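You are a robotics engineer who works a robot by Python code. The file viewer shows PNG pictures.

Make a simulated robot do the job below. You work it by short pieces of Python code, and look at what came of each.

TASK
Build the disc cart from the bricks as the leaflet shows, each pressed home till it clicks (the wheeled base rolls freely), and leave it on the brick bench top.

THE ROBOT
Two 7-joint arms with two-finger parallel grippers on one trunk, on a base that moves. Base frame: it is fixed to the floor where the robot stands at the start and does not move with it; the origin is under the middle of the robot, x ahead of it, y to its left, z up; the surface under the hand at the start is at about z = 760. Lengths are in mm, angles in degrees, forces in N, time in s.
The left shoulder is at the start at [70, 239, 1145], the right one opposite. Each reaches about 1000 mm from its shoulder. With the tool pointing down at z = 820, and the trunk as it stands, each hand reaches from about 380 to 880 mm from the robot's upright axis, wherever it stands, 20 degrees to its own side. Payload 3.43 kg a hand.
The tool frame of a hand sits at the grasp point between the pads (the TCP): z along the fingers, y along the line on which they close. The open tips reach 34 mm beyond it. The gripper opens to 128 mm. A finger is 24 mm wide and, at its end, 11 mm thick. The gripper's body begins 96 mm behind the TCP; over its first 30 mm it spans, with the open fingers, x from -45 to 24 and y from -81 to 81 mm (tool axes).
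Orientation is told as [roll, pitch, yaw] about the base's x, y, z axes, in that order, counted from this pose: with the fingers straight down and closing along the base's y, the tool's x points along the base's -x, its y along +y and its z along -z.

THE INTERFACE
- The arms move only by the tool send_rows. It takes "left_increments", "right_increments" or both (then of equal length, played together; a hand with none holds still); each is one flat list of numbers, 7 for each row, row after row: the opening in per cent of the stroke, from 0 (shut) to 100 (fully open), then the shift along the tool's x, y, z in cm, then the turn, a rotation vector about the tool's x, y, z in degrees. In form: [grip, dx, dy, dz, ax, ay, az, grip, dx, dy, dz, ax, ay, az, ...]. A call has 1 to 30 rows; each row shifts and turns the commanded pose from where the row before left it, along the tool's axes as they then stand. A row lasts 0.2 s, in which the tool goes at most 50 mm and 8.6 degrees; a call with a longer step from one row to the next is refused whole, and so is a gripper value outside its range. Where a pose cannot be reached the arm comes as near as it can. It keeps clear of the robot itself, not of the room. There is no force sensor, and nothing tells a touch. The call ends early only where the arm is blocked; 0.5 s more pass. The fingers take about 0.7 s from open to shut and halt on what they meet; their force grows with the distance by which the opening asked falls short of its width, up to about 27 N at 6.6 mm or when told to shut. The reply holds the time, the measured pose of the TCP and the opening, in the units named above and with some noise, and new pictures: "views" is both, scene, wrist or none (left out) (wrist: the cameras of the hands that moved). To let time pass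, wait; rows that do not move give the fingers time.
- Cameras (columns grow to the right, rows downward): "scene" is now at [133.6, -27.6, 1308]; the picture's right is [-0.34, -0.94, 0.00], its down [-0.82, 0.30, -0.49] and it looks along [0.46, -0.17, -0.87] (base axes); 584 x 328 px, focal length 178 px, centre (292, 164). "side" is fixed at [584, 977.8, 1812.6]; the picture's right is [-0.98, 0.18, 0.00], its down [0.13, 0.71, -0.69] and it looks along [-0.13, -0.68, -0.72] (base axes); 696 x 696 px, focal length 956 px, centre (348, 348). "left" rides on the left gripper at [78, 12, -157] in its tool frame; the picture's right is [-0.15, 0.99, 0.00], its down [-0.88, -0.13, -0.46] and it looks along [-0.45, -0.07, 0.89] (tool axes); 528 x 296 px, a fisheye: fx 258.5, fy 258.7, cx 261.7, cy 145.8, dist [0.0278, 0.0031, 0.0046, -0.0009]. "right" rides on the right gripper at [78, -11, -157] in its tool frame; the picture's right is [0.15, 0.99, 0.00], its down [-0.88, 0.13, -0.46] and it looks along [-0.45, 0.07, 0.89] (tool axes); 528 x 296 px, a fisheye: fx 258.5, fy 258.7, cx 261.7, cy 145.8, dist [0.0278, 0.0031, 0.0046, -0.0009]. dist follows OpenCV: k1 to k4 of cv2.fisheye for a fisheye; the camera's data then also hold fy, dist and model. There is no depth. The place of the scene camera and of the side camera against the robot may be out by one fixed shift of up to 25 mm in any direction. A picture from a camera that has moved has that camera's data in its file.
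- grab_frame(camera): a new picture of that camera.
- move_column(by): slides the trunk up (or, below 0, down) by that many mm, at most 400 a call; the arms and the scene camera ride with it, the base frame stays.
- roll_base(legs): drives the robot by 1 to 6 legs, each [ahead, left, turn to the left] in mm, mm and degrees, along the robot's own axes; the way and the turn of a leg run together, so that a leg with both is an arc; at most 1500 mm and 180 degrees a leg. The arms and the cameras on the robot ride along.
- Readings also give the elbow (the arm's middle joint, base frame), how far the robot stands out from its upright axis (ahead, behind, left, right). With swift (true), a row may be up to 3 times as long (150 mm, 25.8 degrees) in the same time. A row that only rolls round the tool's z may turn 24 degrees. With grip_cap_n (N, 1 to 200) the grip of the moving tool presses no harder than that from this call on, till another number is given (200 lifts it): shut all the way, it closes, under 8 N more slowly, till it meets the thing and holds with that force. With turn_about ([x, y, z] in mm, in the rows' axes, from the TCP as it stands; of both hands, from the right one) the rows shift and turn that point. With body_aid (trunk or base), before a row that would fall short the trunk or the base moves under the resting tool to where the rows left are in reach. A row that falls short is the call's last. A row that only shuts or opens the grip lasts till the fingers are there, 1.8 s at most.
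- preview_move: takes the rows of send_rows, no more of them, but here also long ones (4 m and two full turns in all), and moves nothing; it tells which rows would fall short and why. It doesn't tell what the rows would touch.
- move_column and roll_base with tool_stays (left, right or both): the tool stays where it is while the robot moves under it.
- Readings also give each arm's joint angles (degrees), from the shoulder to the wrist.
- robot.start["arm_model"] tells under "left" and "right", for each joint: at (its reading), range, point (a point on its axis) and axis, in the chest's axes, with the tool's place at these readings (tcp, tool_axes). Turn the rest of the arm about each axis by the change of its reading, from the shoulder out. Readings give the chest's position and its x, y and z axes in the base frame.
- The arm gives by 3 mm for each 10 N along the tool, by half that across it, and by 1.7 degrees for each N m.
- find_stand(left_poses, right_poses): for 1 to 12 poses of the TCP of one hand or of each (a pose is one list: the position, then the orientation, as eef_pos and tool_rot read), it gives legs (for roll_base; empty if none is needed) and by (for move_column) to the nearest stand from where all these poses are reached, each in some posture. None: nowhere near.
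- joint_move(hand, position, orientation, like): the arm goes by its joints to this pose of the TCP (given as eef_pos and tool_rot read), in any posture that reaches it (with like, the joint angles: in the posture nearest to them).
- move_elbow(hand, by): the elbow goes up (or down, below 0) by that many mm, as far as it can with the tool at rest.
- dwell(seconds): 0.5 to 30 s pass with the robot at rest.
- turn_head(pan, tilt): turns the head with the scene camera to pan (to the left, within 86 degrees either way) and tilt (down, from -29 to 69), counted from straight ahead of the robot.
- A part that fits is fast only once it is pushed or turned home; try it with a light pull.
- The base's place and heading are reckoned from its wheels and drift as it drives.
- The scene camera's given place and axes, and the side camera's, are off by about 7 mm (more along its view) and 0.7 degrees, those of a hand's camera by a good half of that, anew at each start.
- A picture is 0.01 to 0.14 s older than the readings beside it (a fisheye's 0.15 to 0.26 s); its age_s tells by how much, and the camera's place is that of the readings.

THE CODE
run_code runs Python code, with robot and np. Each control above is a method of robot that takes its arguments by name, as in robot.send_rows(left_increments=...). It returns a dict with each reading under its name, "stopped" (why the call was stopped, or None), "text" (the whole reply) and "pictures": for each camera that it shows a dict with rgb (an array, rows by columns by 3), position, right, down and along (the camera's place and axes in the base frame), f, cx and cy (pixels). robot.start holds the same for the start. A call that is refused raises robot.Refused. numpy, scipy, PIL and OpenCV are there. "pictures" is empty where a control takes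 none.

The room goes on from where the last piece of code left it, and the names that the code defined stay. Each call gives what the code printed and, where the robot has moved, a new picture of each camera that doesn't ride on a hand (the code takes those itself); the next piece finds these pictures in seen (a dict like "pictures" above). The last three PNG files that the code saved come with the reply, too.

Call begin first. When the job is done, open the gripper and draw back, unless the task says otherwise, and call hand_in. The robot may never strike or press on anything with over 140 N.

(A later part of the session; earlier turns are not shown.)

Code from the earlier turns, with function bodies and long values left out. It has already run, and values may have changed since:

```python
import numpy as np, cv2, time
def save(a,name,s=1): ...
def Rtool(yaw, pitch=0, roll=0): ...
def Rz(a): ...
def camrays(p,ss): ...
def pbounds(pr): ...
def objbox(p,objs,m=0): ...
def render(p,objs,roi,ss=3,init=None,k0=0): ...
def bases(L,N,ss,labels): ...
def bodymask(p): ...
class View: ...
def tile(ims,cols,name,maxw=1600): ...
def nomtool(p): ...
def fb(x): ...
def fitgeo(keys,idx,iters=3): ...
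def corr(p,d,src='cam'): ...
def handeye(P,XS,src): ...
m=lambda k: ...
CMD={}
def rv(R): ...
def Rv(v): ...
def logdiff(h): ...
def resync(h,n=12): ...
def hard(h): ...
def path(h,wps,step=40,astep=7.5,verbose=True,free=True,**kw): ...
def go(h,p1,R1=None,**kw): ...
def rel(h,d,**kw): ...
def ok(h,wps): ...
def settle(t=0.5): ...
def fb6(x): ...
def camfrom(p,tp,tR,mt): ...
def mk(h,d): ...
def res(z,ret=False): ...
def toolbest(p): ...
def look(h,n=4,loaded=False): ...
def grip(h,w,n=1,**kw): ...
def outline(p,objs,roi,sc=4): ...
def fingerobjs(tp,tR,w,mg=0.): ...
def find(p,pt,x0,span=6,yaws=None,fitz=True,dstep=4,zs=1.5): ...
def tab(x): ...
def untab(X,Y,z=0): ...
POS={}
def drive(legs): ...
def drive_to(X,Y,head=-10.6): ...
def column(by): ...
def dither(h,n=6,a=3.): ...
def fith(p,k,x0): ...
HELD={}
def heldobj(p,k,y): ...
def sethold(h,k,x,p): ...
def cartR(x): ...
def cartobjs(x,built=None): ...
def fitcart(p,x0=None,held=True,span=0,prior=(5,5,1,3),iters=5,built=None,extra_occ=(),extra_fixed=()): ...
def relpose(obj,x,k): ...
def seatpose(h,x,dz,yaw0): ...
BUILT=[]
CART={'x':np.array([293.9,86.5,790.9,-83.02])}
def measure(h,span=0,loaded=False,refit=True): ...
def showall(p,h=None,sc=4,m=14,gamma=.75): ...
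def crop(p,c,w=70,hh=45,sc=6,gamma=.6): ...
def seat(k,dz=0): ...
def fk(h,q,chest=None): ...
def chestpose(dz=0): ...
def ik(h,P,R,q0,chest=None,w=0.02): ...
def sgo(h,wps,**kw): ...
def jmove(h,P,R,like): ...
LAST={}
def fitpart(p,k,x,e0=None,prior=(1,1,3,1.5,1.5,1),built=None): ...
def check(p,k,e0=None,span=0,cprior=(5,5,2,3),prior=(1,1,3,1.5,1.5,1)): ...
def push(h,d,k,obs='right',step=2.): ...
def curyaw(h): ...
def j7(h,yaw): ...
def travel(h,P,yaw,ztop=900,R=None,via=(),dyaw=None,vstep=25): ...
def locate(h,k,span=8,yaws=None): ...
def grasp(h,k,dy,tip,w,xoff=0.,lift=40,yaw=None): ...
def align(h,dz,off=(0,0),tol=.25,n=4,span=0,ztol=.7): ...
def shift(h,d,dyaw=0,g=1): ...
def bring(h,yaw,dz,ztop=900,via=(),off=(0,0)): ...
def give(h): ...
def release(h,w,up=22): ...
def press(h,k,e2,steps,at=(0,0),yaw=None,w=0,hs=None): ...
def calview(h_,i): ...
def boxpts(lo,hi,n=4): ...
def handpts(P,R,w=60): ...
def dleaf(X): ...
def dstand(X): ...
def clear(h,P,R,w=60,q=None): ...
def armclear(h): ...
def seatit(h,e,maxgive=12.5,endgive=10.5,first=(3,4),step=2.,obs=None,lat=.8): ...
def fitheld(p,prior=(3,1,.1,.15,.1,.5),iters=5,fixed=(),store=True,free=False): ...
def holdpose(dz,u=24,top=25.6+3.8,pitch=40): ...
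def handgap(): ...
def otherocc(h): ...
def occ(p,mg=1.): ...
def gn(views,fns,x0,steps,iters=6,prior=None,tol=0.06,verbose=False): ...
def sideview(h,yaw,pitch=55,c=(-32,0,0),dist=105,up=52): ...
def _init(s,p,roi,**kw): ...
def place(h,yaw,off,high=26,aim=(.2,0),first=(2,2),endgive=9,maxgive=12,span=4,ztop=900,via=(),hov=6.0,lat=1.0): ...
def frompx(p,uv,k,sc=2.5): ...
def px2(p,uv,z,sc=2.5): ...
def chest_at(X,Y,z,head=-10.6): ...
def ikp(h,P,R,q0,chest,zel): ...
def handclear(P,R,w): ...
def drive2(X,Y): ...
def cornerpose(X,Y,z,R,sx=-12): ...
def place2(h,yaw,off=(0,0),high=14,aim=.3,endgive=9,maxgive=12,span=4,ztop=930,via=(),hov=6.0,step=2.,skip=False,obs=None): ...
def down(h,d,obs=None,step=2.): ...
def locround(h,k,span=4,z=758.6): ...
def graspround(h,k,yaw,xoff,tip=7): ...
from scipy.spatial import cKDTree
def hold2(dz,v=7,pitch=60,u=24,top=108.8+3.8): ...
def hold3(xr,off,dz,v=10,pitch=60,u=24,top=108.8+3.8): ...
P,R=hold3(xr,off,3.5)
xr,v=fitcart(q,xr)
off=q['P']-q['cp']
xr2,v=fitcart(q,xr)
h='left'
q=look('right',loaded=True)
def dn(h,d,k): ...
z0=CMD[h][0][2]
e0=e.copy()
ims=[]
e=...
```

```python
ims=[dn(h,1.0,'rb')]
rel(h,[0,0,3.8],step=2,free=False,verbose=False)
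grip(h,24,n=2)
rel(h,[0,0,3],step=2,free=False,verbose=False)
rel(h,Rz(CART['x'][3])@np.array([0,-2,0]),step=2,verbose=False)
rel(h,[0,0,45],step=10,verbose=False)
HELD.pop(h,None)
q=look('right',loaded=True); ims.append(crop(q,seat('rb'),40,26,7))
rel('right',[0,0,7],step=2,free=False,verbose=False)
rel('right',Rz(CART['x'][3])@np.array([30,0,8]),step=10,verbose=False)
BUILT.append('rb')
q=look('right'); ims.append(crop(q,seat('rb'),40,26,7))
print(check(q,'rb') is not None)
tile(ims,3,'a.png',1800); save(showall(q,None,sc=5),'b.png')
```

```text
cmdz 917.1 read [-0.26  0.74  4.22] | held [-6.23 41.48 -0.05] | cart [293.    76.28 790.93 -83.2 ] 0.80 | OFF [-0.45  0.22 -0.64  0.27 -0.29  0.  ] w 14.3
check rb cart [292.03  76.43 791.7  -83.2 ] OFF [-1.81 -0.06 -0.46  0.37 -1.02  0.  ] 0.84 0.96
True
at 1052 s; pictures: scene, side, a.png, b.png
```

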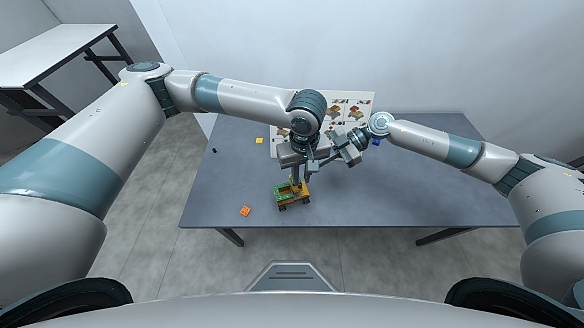

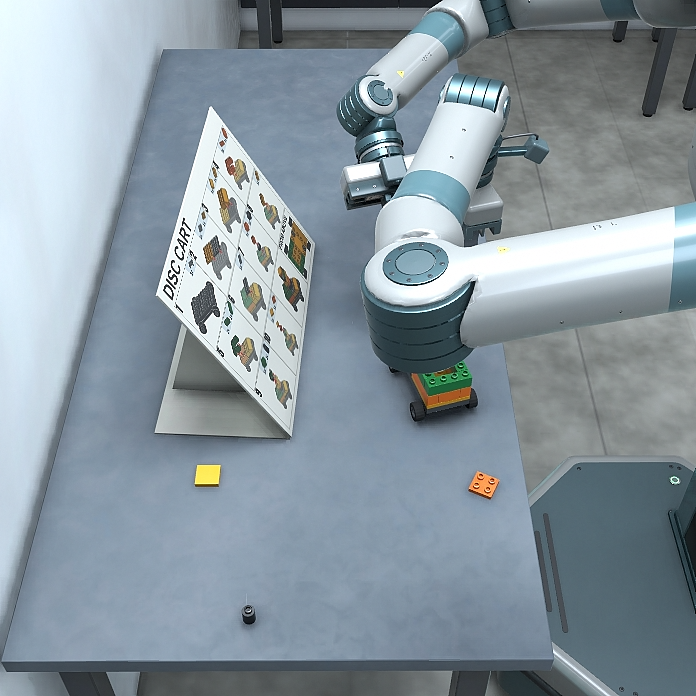

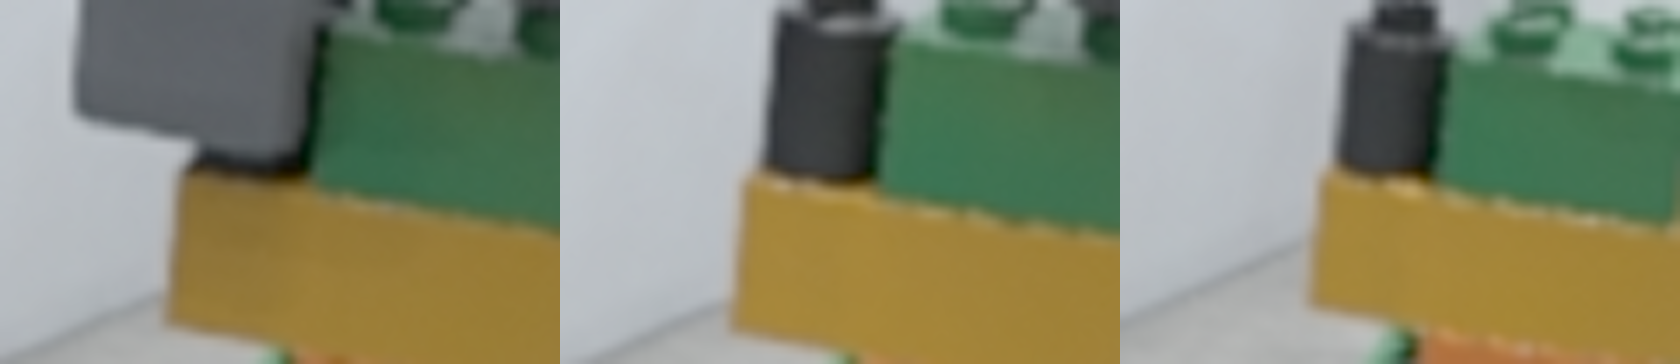

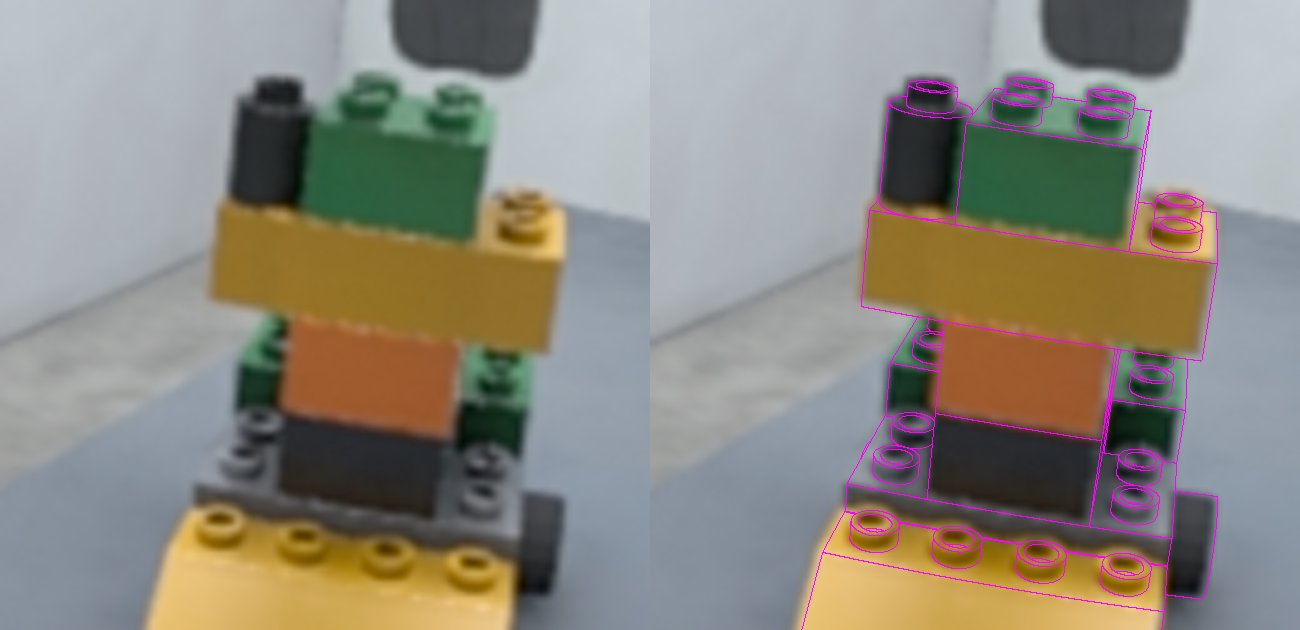

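```python
rel('right',Rz(CART['x'][3])@np.array([60,0,5]),step=20,verbose=False)
h='left'
print(CMD[h][0]); clear(h,np.r_[POS['ra'][:2],800],Rtool(7),40)
sgo(h,[(np.r_[CMD[h][0][:2],978.],Rtool(7)),(np.array([420,250,975.]),Rtool(7)),(np.array([540,380,900.]),Rtool(7))],verbose=True)
armclear(h)
im=graspround(h,'ra',7,+6); save(im,'a.png'); save(LAST['p']['rgb'],'b.png',2); print(HELD[h])
```

```text
[264.08  48.55 968.93]
clear: leaflet 213 stand 208 wall 245 arm-leaflet 247 | ik err 0.0 margin 42 [ 68.  42. -87.  69.  79. -73.  46.]
left cmd [540. 380. 900.] [0. 0. 7.] diff [-0.5  -0.4  -2.6  -0.2  -0.02  0.  ] q [77.4, 49.9, -90.7, 92.6, 81.3, -79.8, 60.9]
now: hand-leaflet 214 arm-leaflet 270 wall 298 elbow [314.6, 631.1, 1203.7]
left cmd [597.02 401.27 850.  ] [0. 0. 7.] diff [-0.32 -1.87  0.   -0.21  0.07  0.  ] q [75.0, 44.7, -92.0, 75.6, 82.7, -74.9, 49.4]
found ra [594.81 397.63 758.6    0.  ] [511.52 500.26] score 0.90 in tool [ 2.25 -2.74 91.29]
found ra [595.13 398.13 758.6    0.  ] [511.74 500.81] score 0.86 in tool [ 5.04  1.2  64.84]
found ra [595.53 398.03 758.6    0.  ] [512.15 500.78] score 0.71 in tool [ 6.48 -0.92 41.56]
found ra [595.06 397.57 758.6    0.  ] [511.78 500.25] score 0.72 in tool [ 6.21  0.03 41.29]
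gripped 14.5 [ 6.21  0.03 41.29  0.    0.    0.  ]
lifted 14.5 [ 6.46  0.03 41.29  0.   -0.01  0.05] 0.8054765155821548
{'k': 'ra', 'Rn': array([[-1.,  0., -0.],
       [ 0.,  1., -0.],
       [ 0., -0., -1.]]), 'y': array([ 6.46,  0.03, 41.29,  0.  , -0.01,  0.05]), 'y0': array([ 6.46,  0.03, 41.29,  0.  ,  0.  ,  0.  ])}
at 1067 s; pictures: scene, side, a.png, b.png
```

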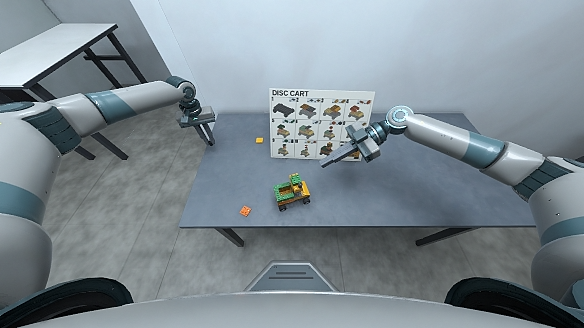

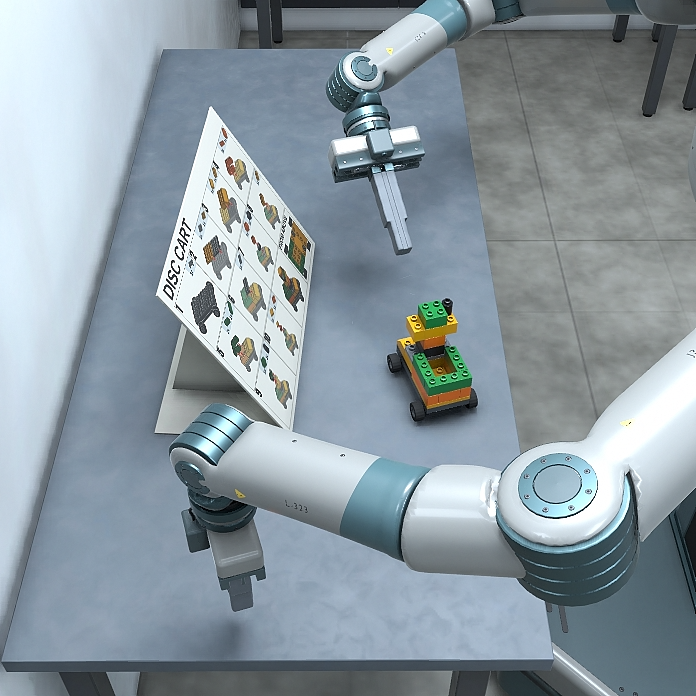

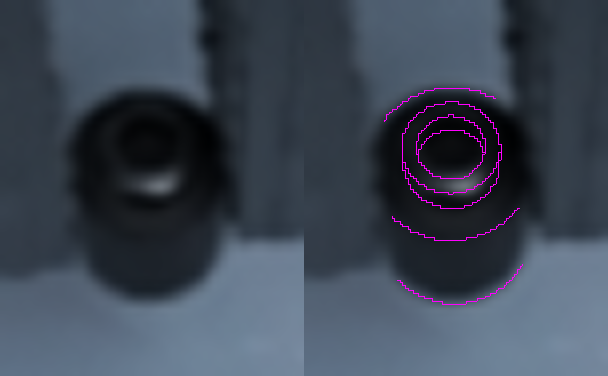

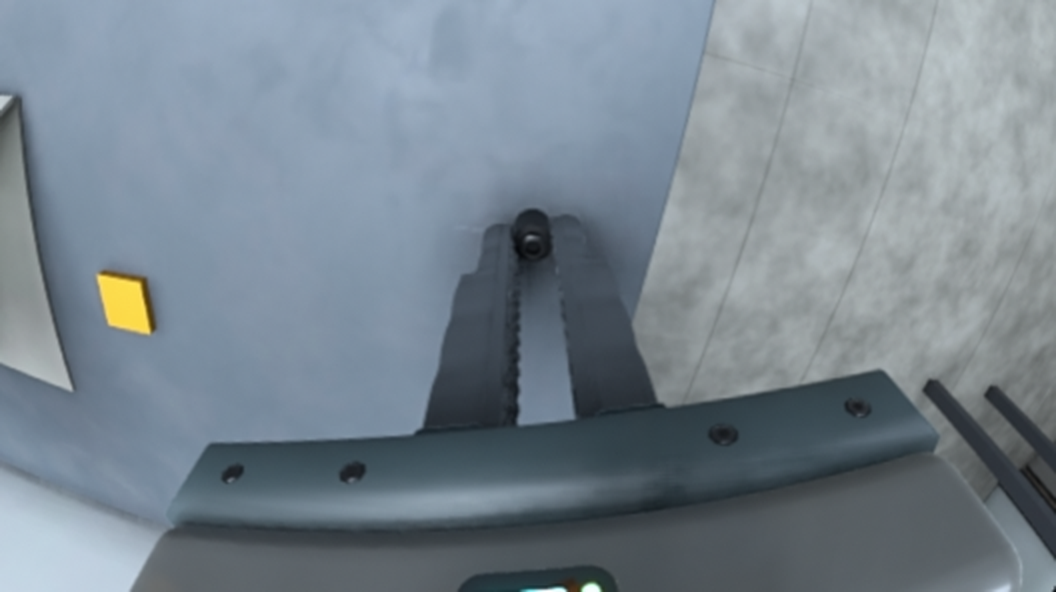

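```python
h='left'; x=CART['x']
PL,RL=seatpose(h,x,-3,7); A=handpts(PL,RL,22)
for dz in (10,4,-3):
    P,R=hold2(dz,-10,60); print('gap',cKDTree(A).query(handpts(P,R,0))[0].min())
clear(h,PL,RL,24)
sgo(h,[(np.array([560,390,900.]),Rtool(7)),(np.array([420,250,975.]),Rtool(7))],verbose=False)
bring(h,7,40,975,off=(0,2))
e=align(h,30,off=(0,2),span=4,n=3,tol=.6,ztol=2)
print(handgap())
save(showall(LAST['p'],h,sc=4),'a.png')
```

```text
gap 11.821752550500879
gap 12.366354713414825
gap 11.530346200767395
clear: leaflet 172 stand 172 wall 449 arm-leaflet 278 | ik err 0.0 margin 30 [ 80.  15. -96. 111.  78. -85. 114.]
left cmd [327.67  57.09 961.84] [0.   0.   6.92] diff [-1.07  1.31  0.16 -0.19 -0.12  0.08] q [82.0, 16.0, -91.5, 113.5, 81.1, -89.5, 115.1]
held [ 6.62  0.03 41.31  0.   -0.05  0.05] cart [292.64  75.46 789.94 -83.2 ] 0.78 | OFF [-2.11  1.47 41.03  0.06 -0.25  0.  ]
held [ 6.66  0.03 41.35  0.   -0.07  0.05] cart [293.    75.5  790.03 -83.25] 0.76 | OFF [ 0.21  1.75 30.16  0.06 -0.21  0.  ]
53.69721912085912
at 1074 s; pictures: scene, side, a.png
```

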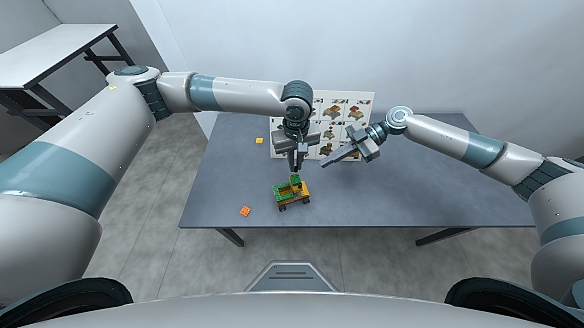

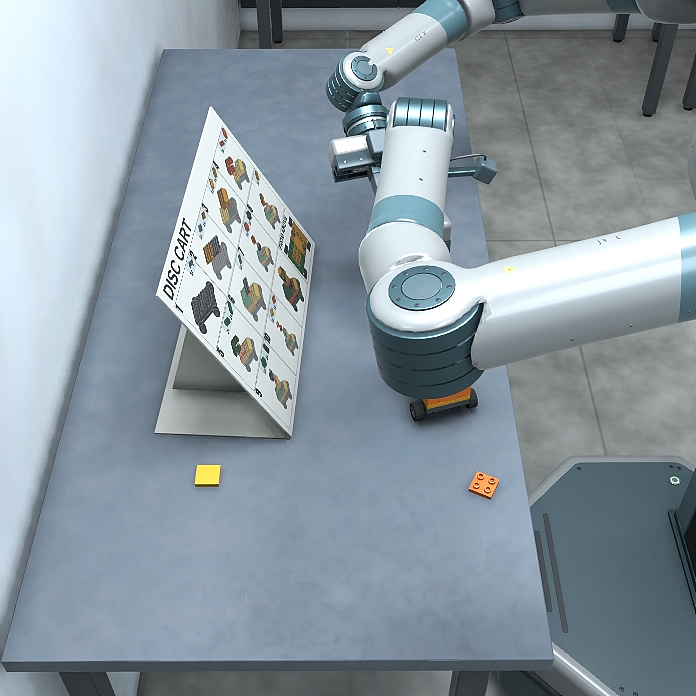

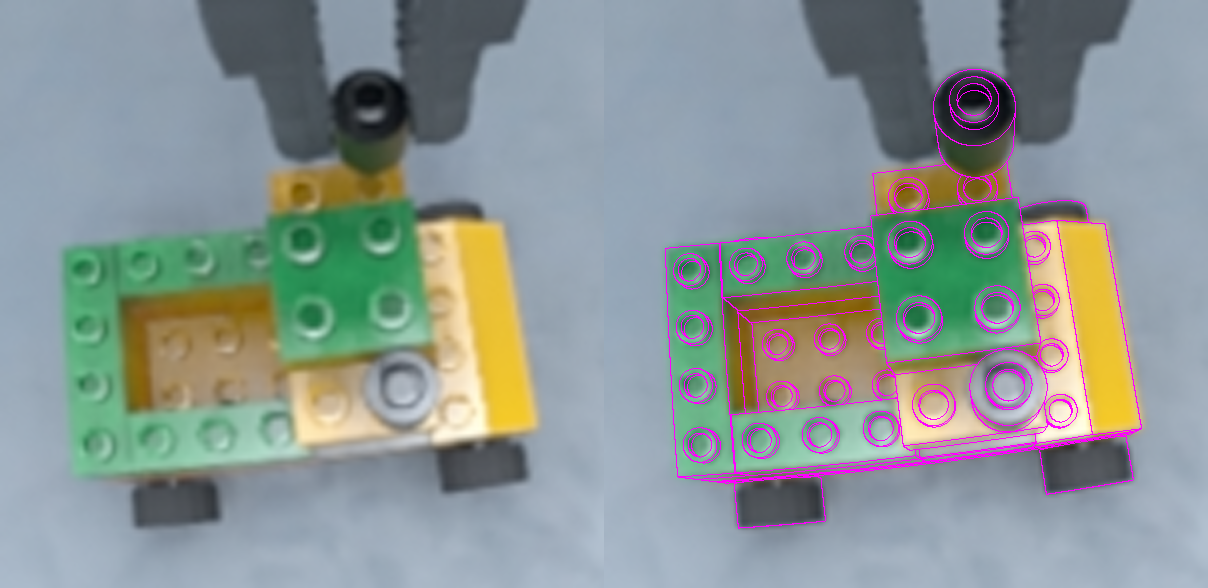

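```python
shift(h,[-0.2,-0.2,-20])
e=align(h,7,off=(0,.7),n=3,tol=.3,ztol=1)
q=look('right'); xr,v=fitcart(q,CART['x'].copy(),span=4); off=q['P']-q['cp']; print('cart by right',xr,v.score,'off',off,handgap())
P,R=hold3(xr,off,10,v=-9)
r=sgo('right',[(P+Rz(xr[3])@np.array([70,0,8]),R,15),(P+Rz(xr[3])@np.array([22,0,2]),R,15),(P,R,8)],verbose=True)
q=look('right'); xr,v=fitcart(q,xr); off=q['P']-q['cp']; print('cart by right',xr,v.score,'off',off,handgap())
P,R=hold3(xr,off,3.5,v=-9)
go('right',P,R,step=4)
q=look('right'); xr,v=fitcart(q,xr); off=q['P']-q['cp']; print('cart by right',xr,v.score,'off',off,handgap())
print('tip',Rz(xr[3]).T@(q['P']+34*q['R'][:,2]-xr[:3]))
e=align('left',6,off=(0.1,.3),n=3,tol=.25,ztol=1)
save(showall(LAST['p'],h,sc=4),'a.png'); save(crop(q,seat('ra'),55,32,10),'b.png')
```

```text
held [ 6.77  0.03 41.32  0.   -0.03  0.05] cart [293.33  75.63 790.43 -83.16] 0.77 | OFF [-0.16  1.86  9.36  0.14 -0.13  0.  ]
held [ 6.8   0.03 41.31  0.    0.01  0.05] cart [293.05  75.57 790.19 -83.27] 0.77 | OFF [ 0.39  0.56  7.39  0.02 -0.15  0.  ]
held [ 6.78  0.03 41.32  0.   -0.01  0.05] cart [293.03  75.72 790.37 -83.24] 0.78 | OFF [-0.37  1.    6.9   0.08 -0.18  0.  ]
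cart by right [292.33  76.77 791.36 -83.21] 0.8787166402380285 off [-0.34  0.04  0.72] 55.912377689421426
right cmd [289.44  27.7  941.13] [  0.   -60.    96.79] diff [-0.64  0.5   0.07 -0.22  0.18 -0.14] q [53.8, 47.1, -75.0, 113.5, -65.9, 50.1, 116.1]
cart by right [291.9   76.42 791.72 -83.07] 0.8652352138000867 off [-0.3   0.44  0.26] 12.292574271533573
right cmd [289.09  26.94 935.45] [ -0.   -60.    96.93] diff [-0.39  0.36  1.05 -0.12  0.19 -0.28] q [53.2, 47.2, -75.0, 113.2, -66.0, 50.0, 115.4]
cart by right [292.56  76.27 791.66 -82.97] 0.8775602384096881 off [-0.38  0.3   0.31] 12.441858314190618
tip [ 18.76  -9.76 127.06]
held [ 6.76  0.03 41.31  0.   -0.    0.05] cart [293.16  75.77 790.04 -83.18] 0.77 | OFF [-0.3   0.86  7.24  0.07 -0.19  0.  ]
held [ 6.74  0.03 41.31  0.   -0.01  0.05] cart [292.85  75.37 790.42 -83.14] 0.78 | OFF [ 0.55  0.62  6.01  0.05 -0.16  0.  ]
held [ 6.74  0.03 41.3   0.   -0.01  0.05] cart [293.19  75.43 789.98 -83.04] 0.77 | OFF [ 0.26 -0.39  6.29  0.08 -0.11  0.  ]
at 1086 s; pictures: scene, side, a.png, b.png
```

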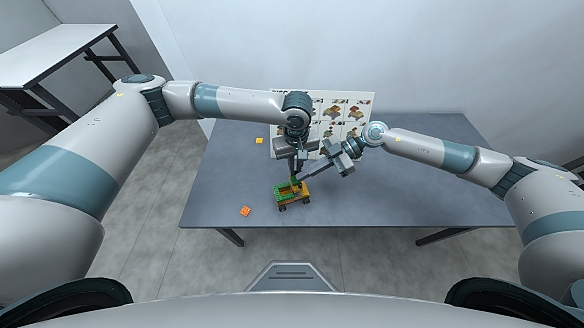

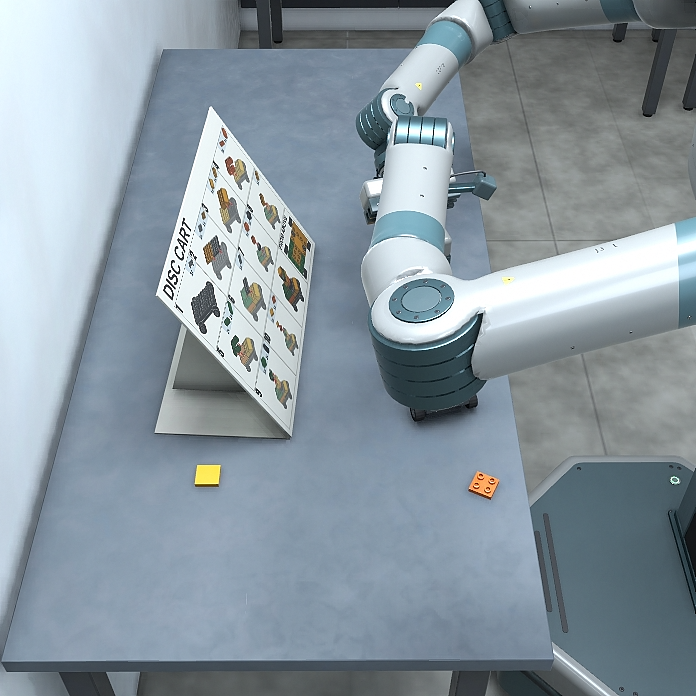

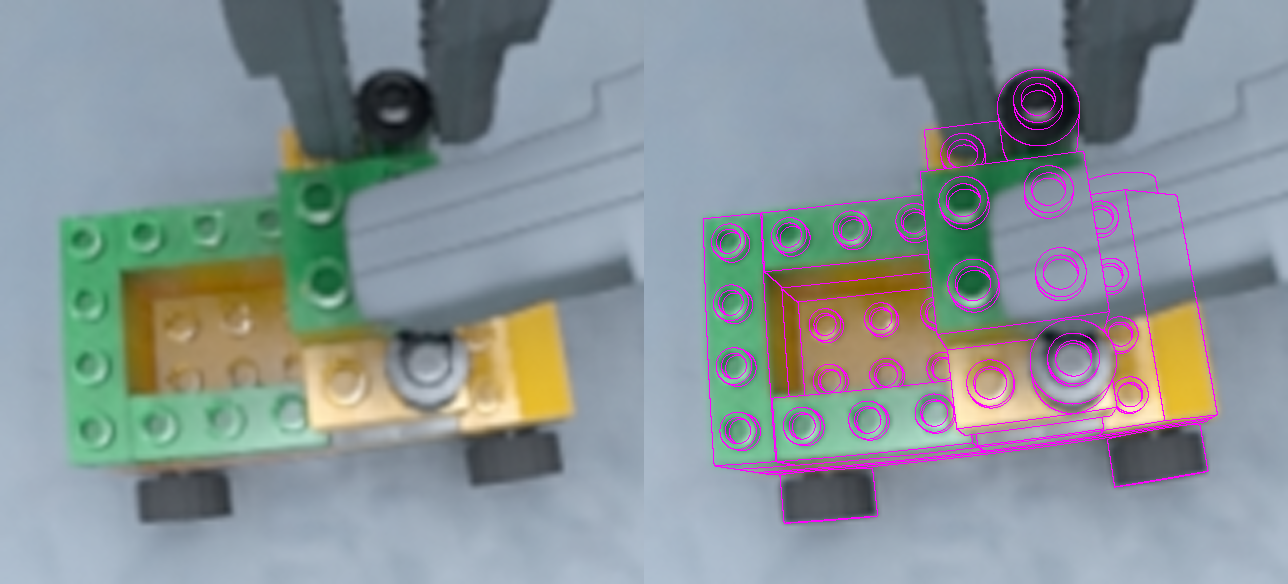

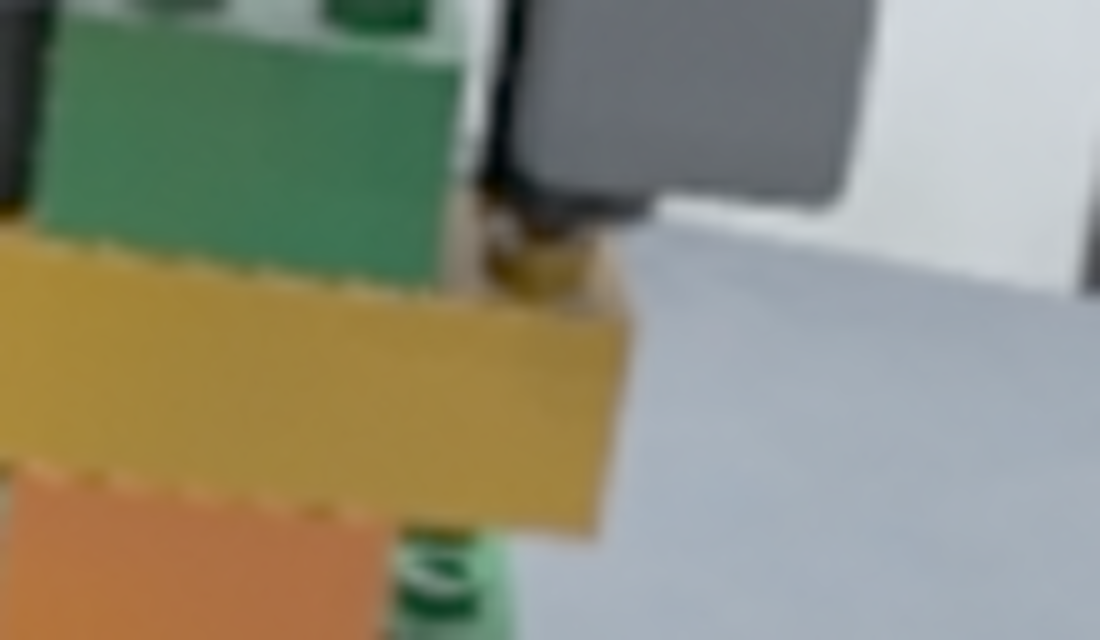

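```python
rel('right',[0,0,-6.4],step=2,free=False,verbose=True)
q=look('right',loaded=True); xr2,v=fitcart(q,xr); print('cart by right',xr2,v.score,'read',q['P']-CMD['right'][0])
print('tip',Rz(xr2[3]).T@(q['P']+34*q['R'][:,2]-xr2[:3]))
e=align(h,6,off=(0,.05),n=4,tol=.3,ztol=1)
q=look('right',loaded=True); ims=[crop(q,seat('ra'),40,26,7)]
z0=CMD[h][0][2]; e0=e.copy()
for d in (1.5,1.2):
    ims.append(dn(h,d,'ra')); e=LAST['e']; print('   give %.1f'%((z0-CMD[h][0][2])-(e0[2]-e[2])))
tile(ims,3,'a.png',1800)
```

```text
right cmd [289.09  26.94 929.05] [ -0.   -60.    96.93] diff [ 0.41 -0.44  2.65  0.09  0.11 -0.35] q [52.8, 46.9, -75.1, 112.7, -65.9, 49.9, 114.6]
cart by right [291.92  76.09 791.31 -82.94] 0.8541494312305393 read [-0.2   0.61  2.48]
tip [ 18.27  -8.87 123.37]
held [ 6.76  0.03 41.31  0.   -0.    0.05] cart [293.24  75.64 789.94 -83.06] 0.78 | OFF [ 0.43 -0.55  6.32  0.08 -0.11  0.  ]
held [ 6.75  0.03 41.31  0.   -0.01  0.05] cart [292.79  76.09 789.72 -83.11] 0.79 | OFF [-0.26  0.52  5.79  0.09 -0.24  0.  ]
held [ 6.75  0.03 41.31  0.   -0.01  0.05] cart [292.74  76.55 790.21 -83.17] 0.77 | OFF [ 0.62  0.17  5.95  0.07 -0.14  0.  ]
held [ 6.77  0.03 41.3   0.    0.    0.05] cart [293.54  75.98 789.91 -83.17] 0.78 | OFF [-0.88 -0.55  6.23  0.07 -0.17  0.  ]
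cmdz 925.2 read [-0.09  1.53  1.26] | held [ 6.74 41.36 -0.01] | cart [293.83  76.38 790.48 -83.03] 0.77 | OFF [-1.03 -0.76  5.05  0.12 -0.35  0.  ] w 14.5
   give 0.3
cmdz 924.0 read [-0.09  1.13  2.46] | held [ 6.74 41.35  0.01] | cart [293.78  75.95 790.8  -83.03] 0.78 | OFF [-1.02 -0.69  4.74  0.13 -0.39  0.  ] w 14.5
   give 1.2
at 1095 s; pictures: scene, side, a.png
```

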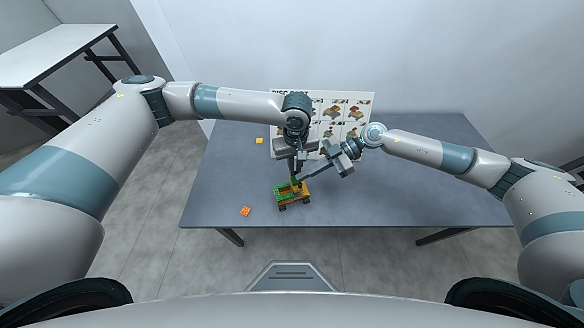

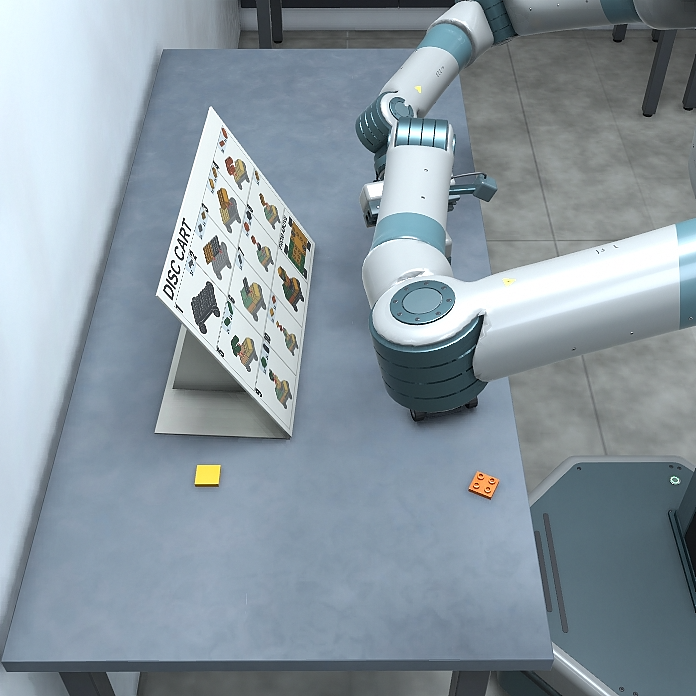

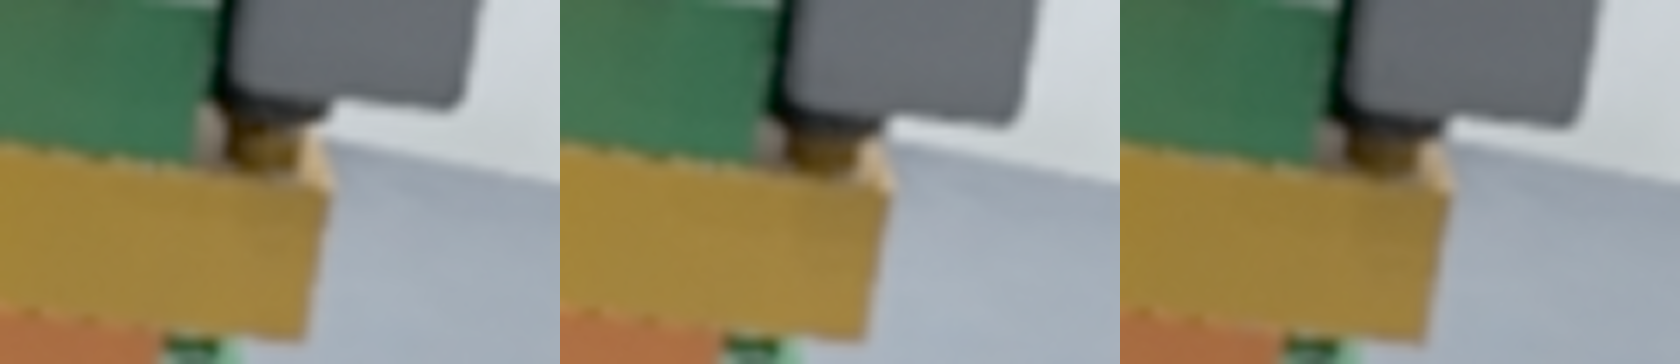

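```python
rel(h,[0,0,3.2],step=2,free=False,verbose=False)
def fine(h,aim,dz,n=6,tol=.3,g=.6):
    for i in range(n):
        e=measure(h) if False else None
        down(h,0); e=LAST['e']; d=np.array(aim)-e[:2]
        if np.abs(d).max()<tol and abs(e[2]-dz)<1: return e
        rel(h,Rz(CART['x'][3])@np.r_[d*g,(dz-e[2])*.8 if abs(dz-e[2])>.5 else 0],step=2,free=False,verbose=False)
    down(h,0); return LAST['e']
e=fine(h,(0,-.2),6.3)
```

```text
cmdz 927.2 read [-0.34  0.53  0.81] | held [ 6.73 41.37 -0.01] | cart [292.49  75.53 790.34 -83.08] 0.77 | OFF [-0.88  0.29  6.73  0.07 -0.21  0.  ] w 14.5
cmdz 927.2 read [-0.11  1.04  0.71] | held [ 6.69 41.42 -0.03] | cart [292.54  75.5  790.29 -83.1 ] 0.77 | OFF [-0.88  0.28  6.63  0.08 -0.21  0.  ] w 14.5
cmdz 927.2 read [0.41 1.55 0.81] | held [ 6.73 41.37 -0.01] | cart [293.28  76.36 790.1  -83.14] 0.77 | OFF [-0.04 -0.21  6.96  0.18 -0.22  0.  ] w 14.5
at 1099 s; pictures: scene, side
```

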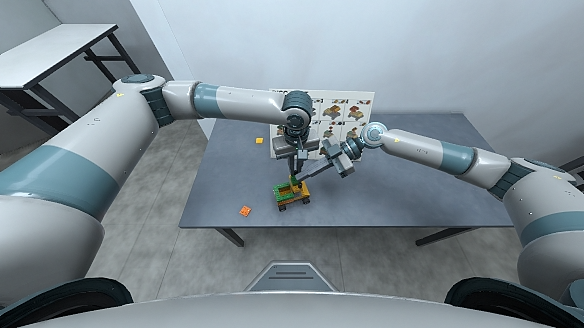

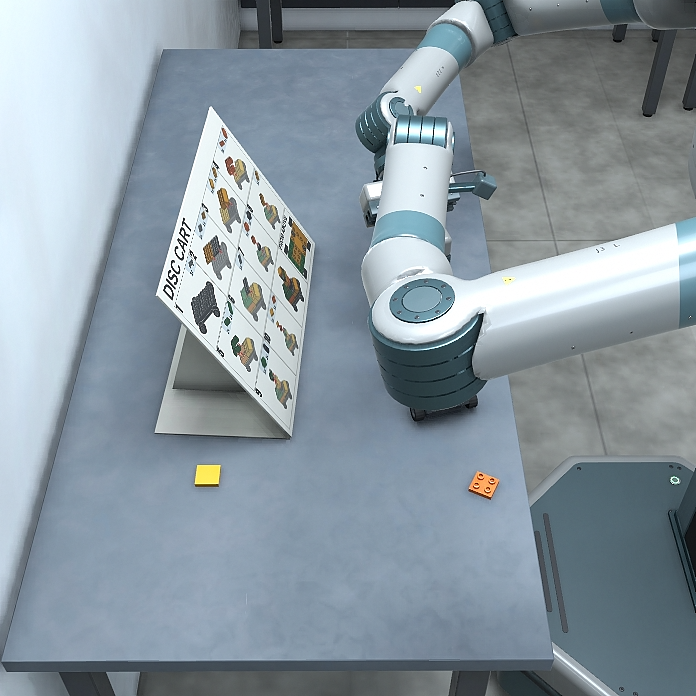

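```python
ims=[]; z0=CMD[h][0][2]; e0=LAST['e'].copy()
for i,d in enumerate([2,1.2,1.2,1.2,1.2,1.2,1.2,1.2,1.2]):
    ims.append(dn(h,d,'ra')); e=LAST['e']; g=(z0-CMD[h][0][2])-(e0[2]-e[2]); print('   give %.1f'%g)
    if g>3.2 or np.abs(e[:2]).max()>1.0: break
tile(ims,3,'a.png',1800)
```

```text
cmdz 925.2 read [-0.79  1.5   0.46] | held [ 6.75 41.33 -0.  ] | cart [292.46  76.09 790.01 -83.21] 0.77 | OFF [-0.32 -0.54  4.74  0.17 -0.24  0.  ] w 14.5
   give -0.2
cmdz 924.0 read [ 0.11  0.85 -0.04] | held [ 6.76 41.33 -0.01] | cart [293.11  75.74 789.72 -83.14] 0.77 | OFF [ 0.02 -0.4   3.33  0.16 -0.22  0.  ] w 14.5
   give -0.4
cmdz 922.8 read [-0.39  1.2   1.41] | held [ 6.74 41.34 -0.01] | cart [292.84  76.03 790.03 -83.2 ] 0.78 | OFF [-0.02 -0.44  3.24  0.33 -0.31  0.  ] w 14.5
   give 0.7
cmdz 921.6 read [0.26 0.2  0.91] | held [ 6.78 41.3  -0.  ] | cart [293.24  75.06 789.91 -83.16] 0.78 | OFF [-0.   -0.37  1.72  0.15 -0.24  0.  ] w 14.5
   give 0.4
cmdz 920.4 read [0.01 2.3  0.31] | held [ 6.73 41.36 -0.01] | cart [293.14  76.96 789.3  -83.1 ] 0.75 | OFF [-0.08 -0.36  0.46  0.31 -0.36  0.  ] w 14.5
   give 0.3
cmdz 919.2 read [-1.19  0.65  1.96] | held [ 6.71 41.38 -0.01] | cart [291.77  75.47 789.89 -83.09] 0.76 | OFF [ 0.01 -0.34  0.32  0.12 -0.26  0.  ] w 14.5
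   give 1.4
cmdz 918.0 read [-1.29  0.7   3.16] | held [ 6.71 41.35  0.02] | cart [291.71  75.53 789.82 -83.12] 0.77 | OFF [ 0.02 -0.35  0.41  0.12 -0.27  0.  ] w 14.5
   give 2.7
cmdz 916.8 read [-1.29  0.7   4.31] | held [ 6.72 41.34  0.01] | cart [291.71  75.53 789.76 -83.12] 0.77 | OFF [ 0.03 -0.35  0.43  0.14 -0.29  0.  ] w 14.5
   give 3.9
at 1112 s; pictures: scene, side, a.png
```

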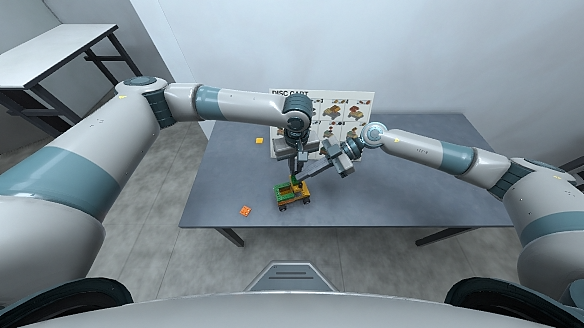

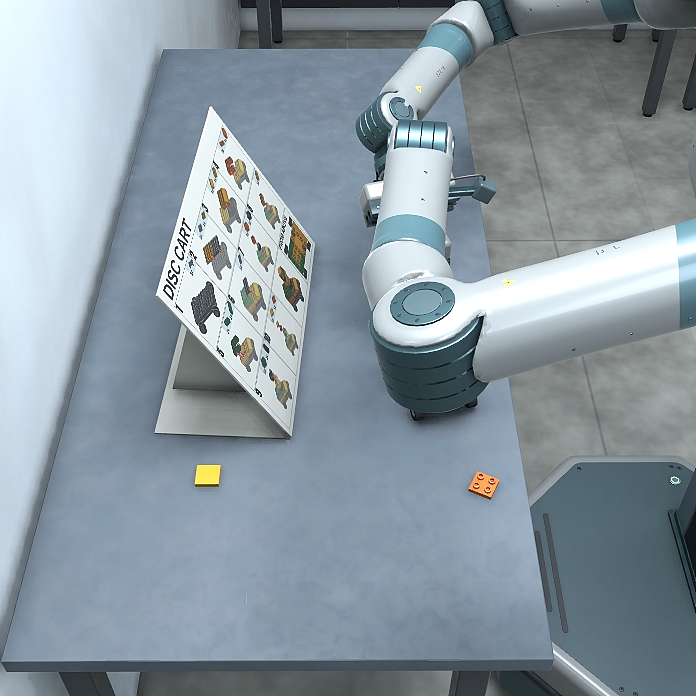

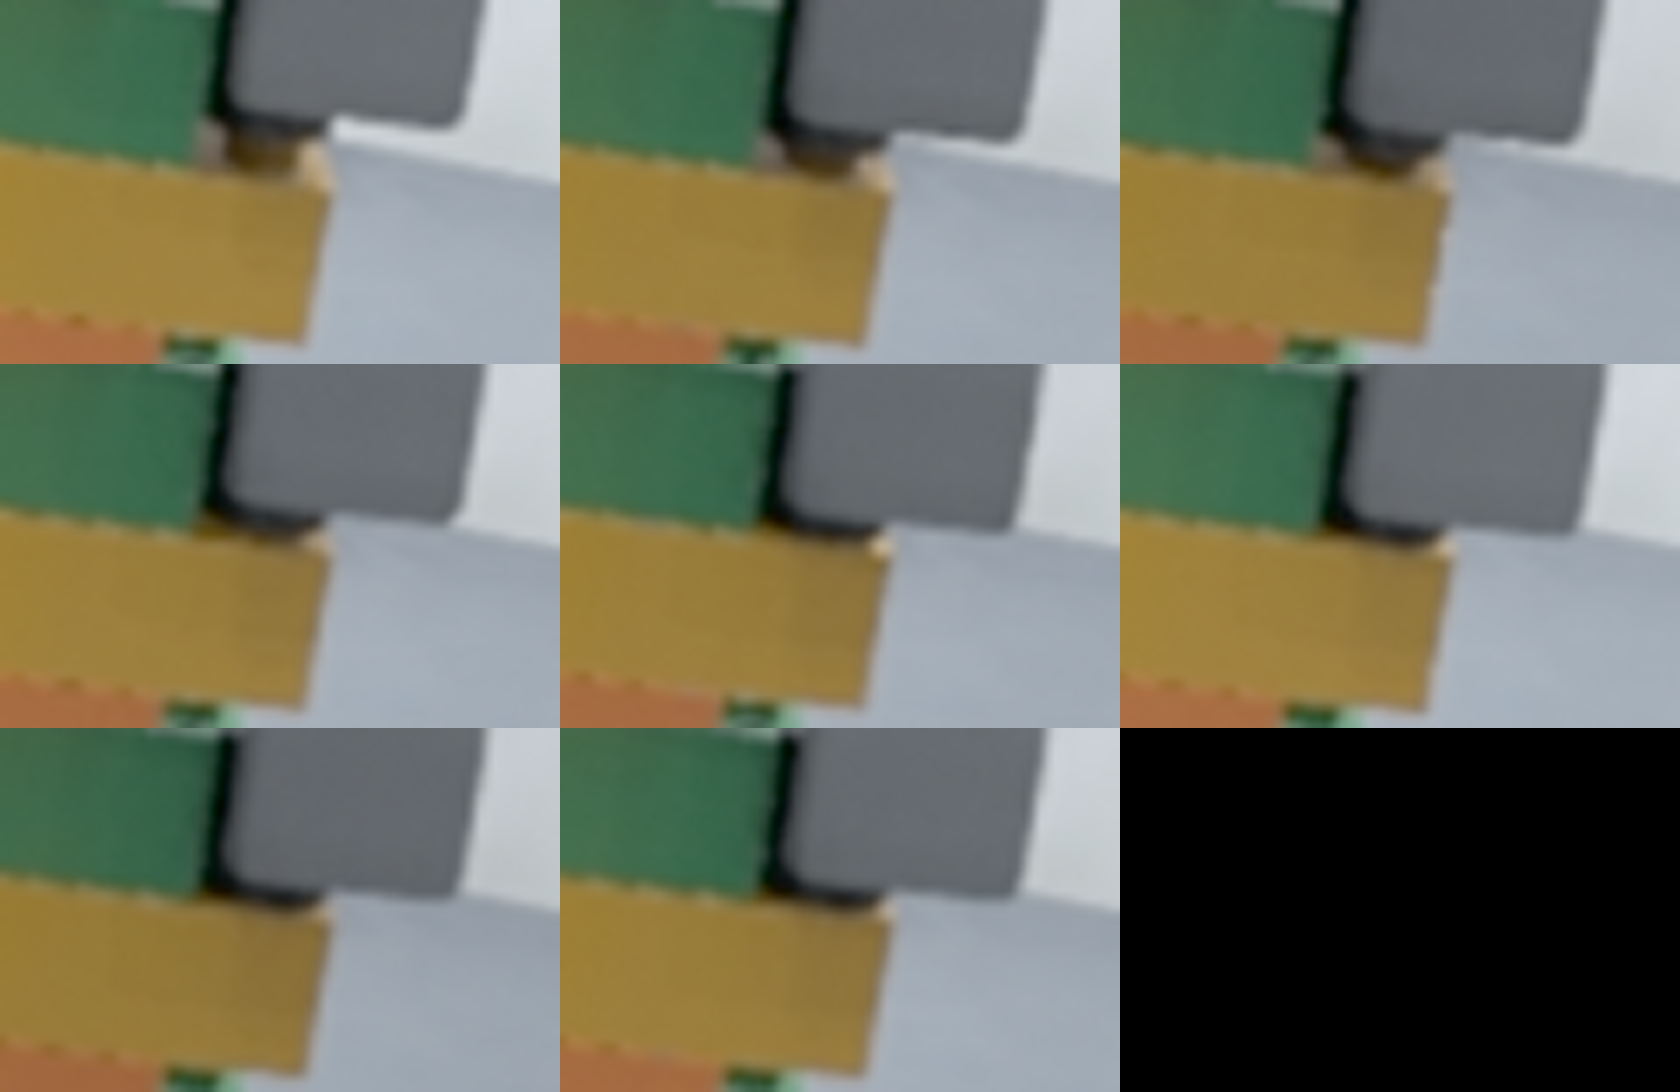

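```python
rel(h,[0,0,3.4],step=2,free=False,verbose=False)
grip(h,24,n=2)
rel(h,[0,0,3],step=2,free=False,verbose=False)
rel(h,Rz(CART['x'][3])@np.array([0,2,0]),step=2,verbose=False)
rel(h,[0,0,48],step=10,verbose=False)
HELD.pop(h,None)
rel('right',[0,0,7],step=2,free=False,verbose=False)
rel('right',Rz(CART['x'][3])@np.array([30,0,8]),step=10,verbose=False)
BUILT.append('ra')
q=look('right'); check(q,'ra'); check(q,'rb'); check(q,'g22'); check(q,'y24b')
save(showall(q,None,sc=5),'b.png')
rel('right',Rz(CART['x'][3])@np.array([80,0,10]),step=20,verbose=False)
print(CMD['left'][0],handgap())
```

```text
check ra cart [291.71  74.89 791.21 -83.15] OFF [-2.95 -0.07 -0.61 -0.41  0.1   0.  ] 0.87 0.95
check rb cart [291.66  74.69 791.27 -83.15] OFF [-0.74  0.44 -0.2   1.12 -0.83  0.  ] 0.88 0.94
check g22 cart [291.65  75.05 791.04 -83.14] OFF [-1.7   0.08 -0.02  0.11  0.48 -0.72] 0.88 0.93
check y24b cart [291.67  74.92 791.19 -83.17] OFF [-1.69  0.01  0.74  0.13  4.59 -0.05] 0.88 0.90
[327.88  55.03 971.24] 70.54217629086865
at 1121 s; pictures: scene, side, b.png
```

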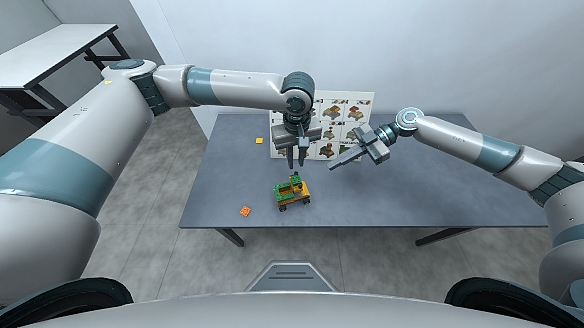

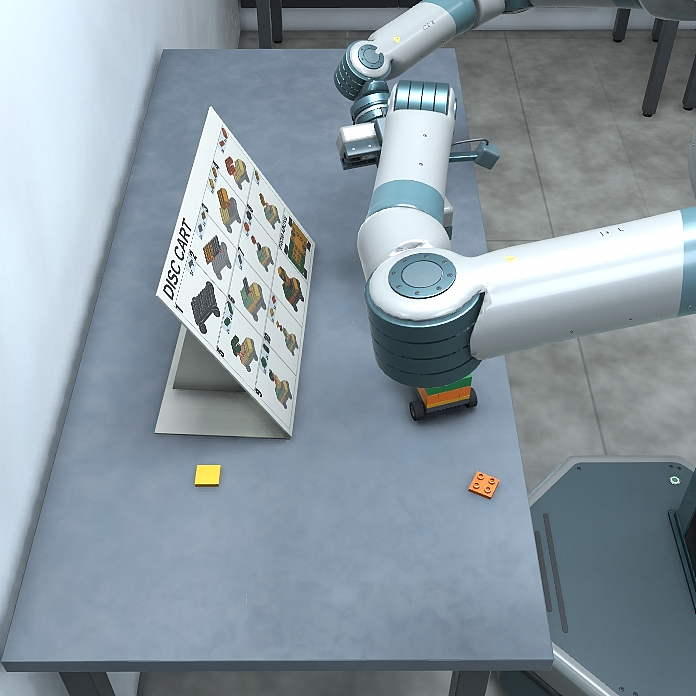

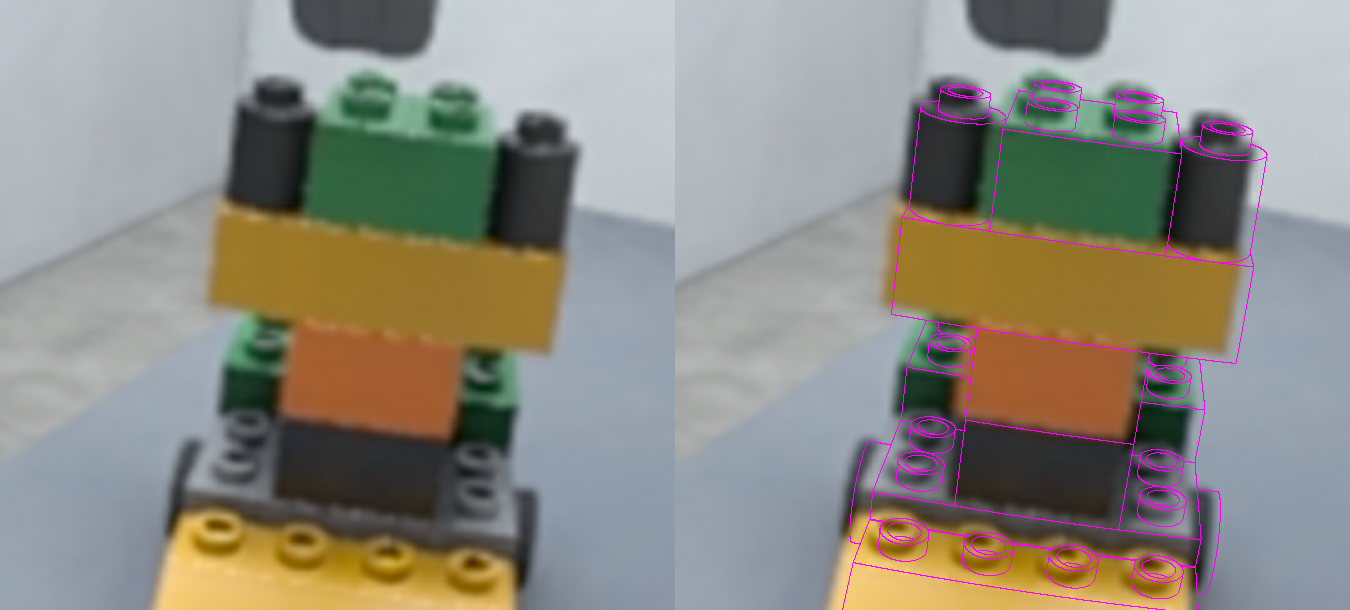

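```python
h='left'
for yw in (53,-37):
    print(yw); clear(h,np.r_[POS['o22p'][:2],795],Rtool(yw),50)
for yw in (79,-11,-101):
    print('tile',yw); clear(h,np.r_[POS['tile'][:2],795],Rtool(yw),50)
```

```text
53
clear: leaflet 224 stand 231 wall 536 arm-leaflet 316 | ik err 0.0 margin 15 [ 47.  44. -83. 129.  52. -91. 146.]
-37
clear: leaflet 252 stand 256 wall 543 arm-leaflet 316 | ik err 0.0 margin 15 [ 59.  44. -98. 129.  54. -82.  63.]
tile 79
clear: leaflet 0 stand 0 wall 169 arm-leaflet 30 | ik err 0.0 margin 37 [ 68.  15. -81.  48.  72. -78. 123.]
tile -11
clear: leaflet 7 stand 2 wall 186 arm-leaflet 30 | ik err 0.0 margin 38 [ 69.  15. -84.  48.  74. -77.  33.]
tile -101
clear: leaflet 24 stand 19 wall 169 arm-leaflet 30 | ik err 0.0 margin 38 [ 72.  15. -94.  48.  83. -72. -56.]
at 1121 s; pictures: none, as the robot has not moved
```

```python
grip(h,55)
x=POS['o22p']
sgo(h,[(np.r_[CMD[h][0][:2],978.],Rtool(7)),(np.array([300,250,975.]),Rtool(-20)),(np.r_[x[:2],900.],Rtool(x[3]-90)),(np.r_[x[:2],850.],Rtool(x[3]-90))],verbose=True)
print(locate(h,'o22p',span=8))
im=grasp(h,'o22p',-90,1.2,46,lift=45)
print(HELD[h])
try: save(im,'a.png')
except Exception as ex: print(ex)
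save(LAST['p']['rgb'],'b.png',2)
```

```text
left cmd [265.7  267.11 850.  ] [  0.     0.   -36.85] diff [-0.6   0.19 -1.6   0.    0.    0.05] q [70.4, 44.0, -103.1, 135.6, 60.6, -82.2, 69.0]
found o22p [266.98 261.65 757.35  52.73] score 0.92 in tool [-4.69 -3.45 92.03]
[266.98 261.65 757.35  52.73]
found o22p [266.57 262.23 758.33  52.51] score 0.87 in tool [ 0.48  0.04 49.51]
gripped o22p w 30.8 [ 0.15 -0.11 36.33  0.    0.    0.01] 0.77
lifted w 30.8 [ 0.24  0.03 36.31  0.   -0.03  0.05] 0.67
{'k': 'o22p', 'Rn': array([[-0.,  1.,  0.],
       [ 1.,  0.,  0.],
       [ 0.,  0., -1.]]), 'y': array([ 0.24,  0.03, 36.31,  0.  , -0.03,  0.05]), 'y0': array([ 0.24,  0.03, 36.31,  0.  ,  0.  ,  0.05])}
at 1132 s; pictures: scene, side, a.png, b.png
```

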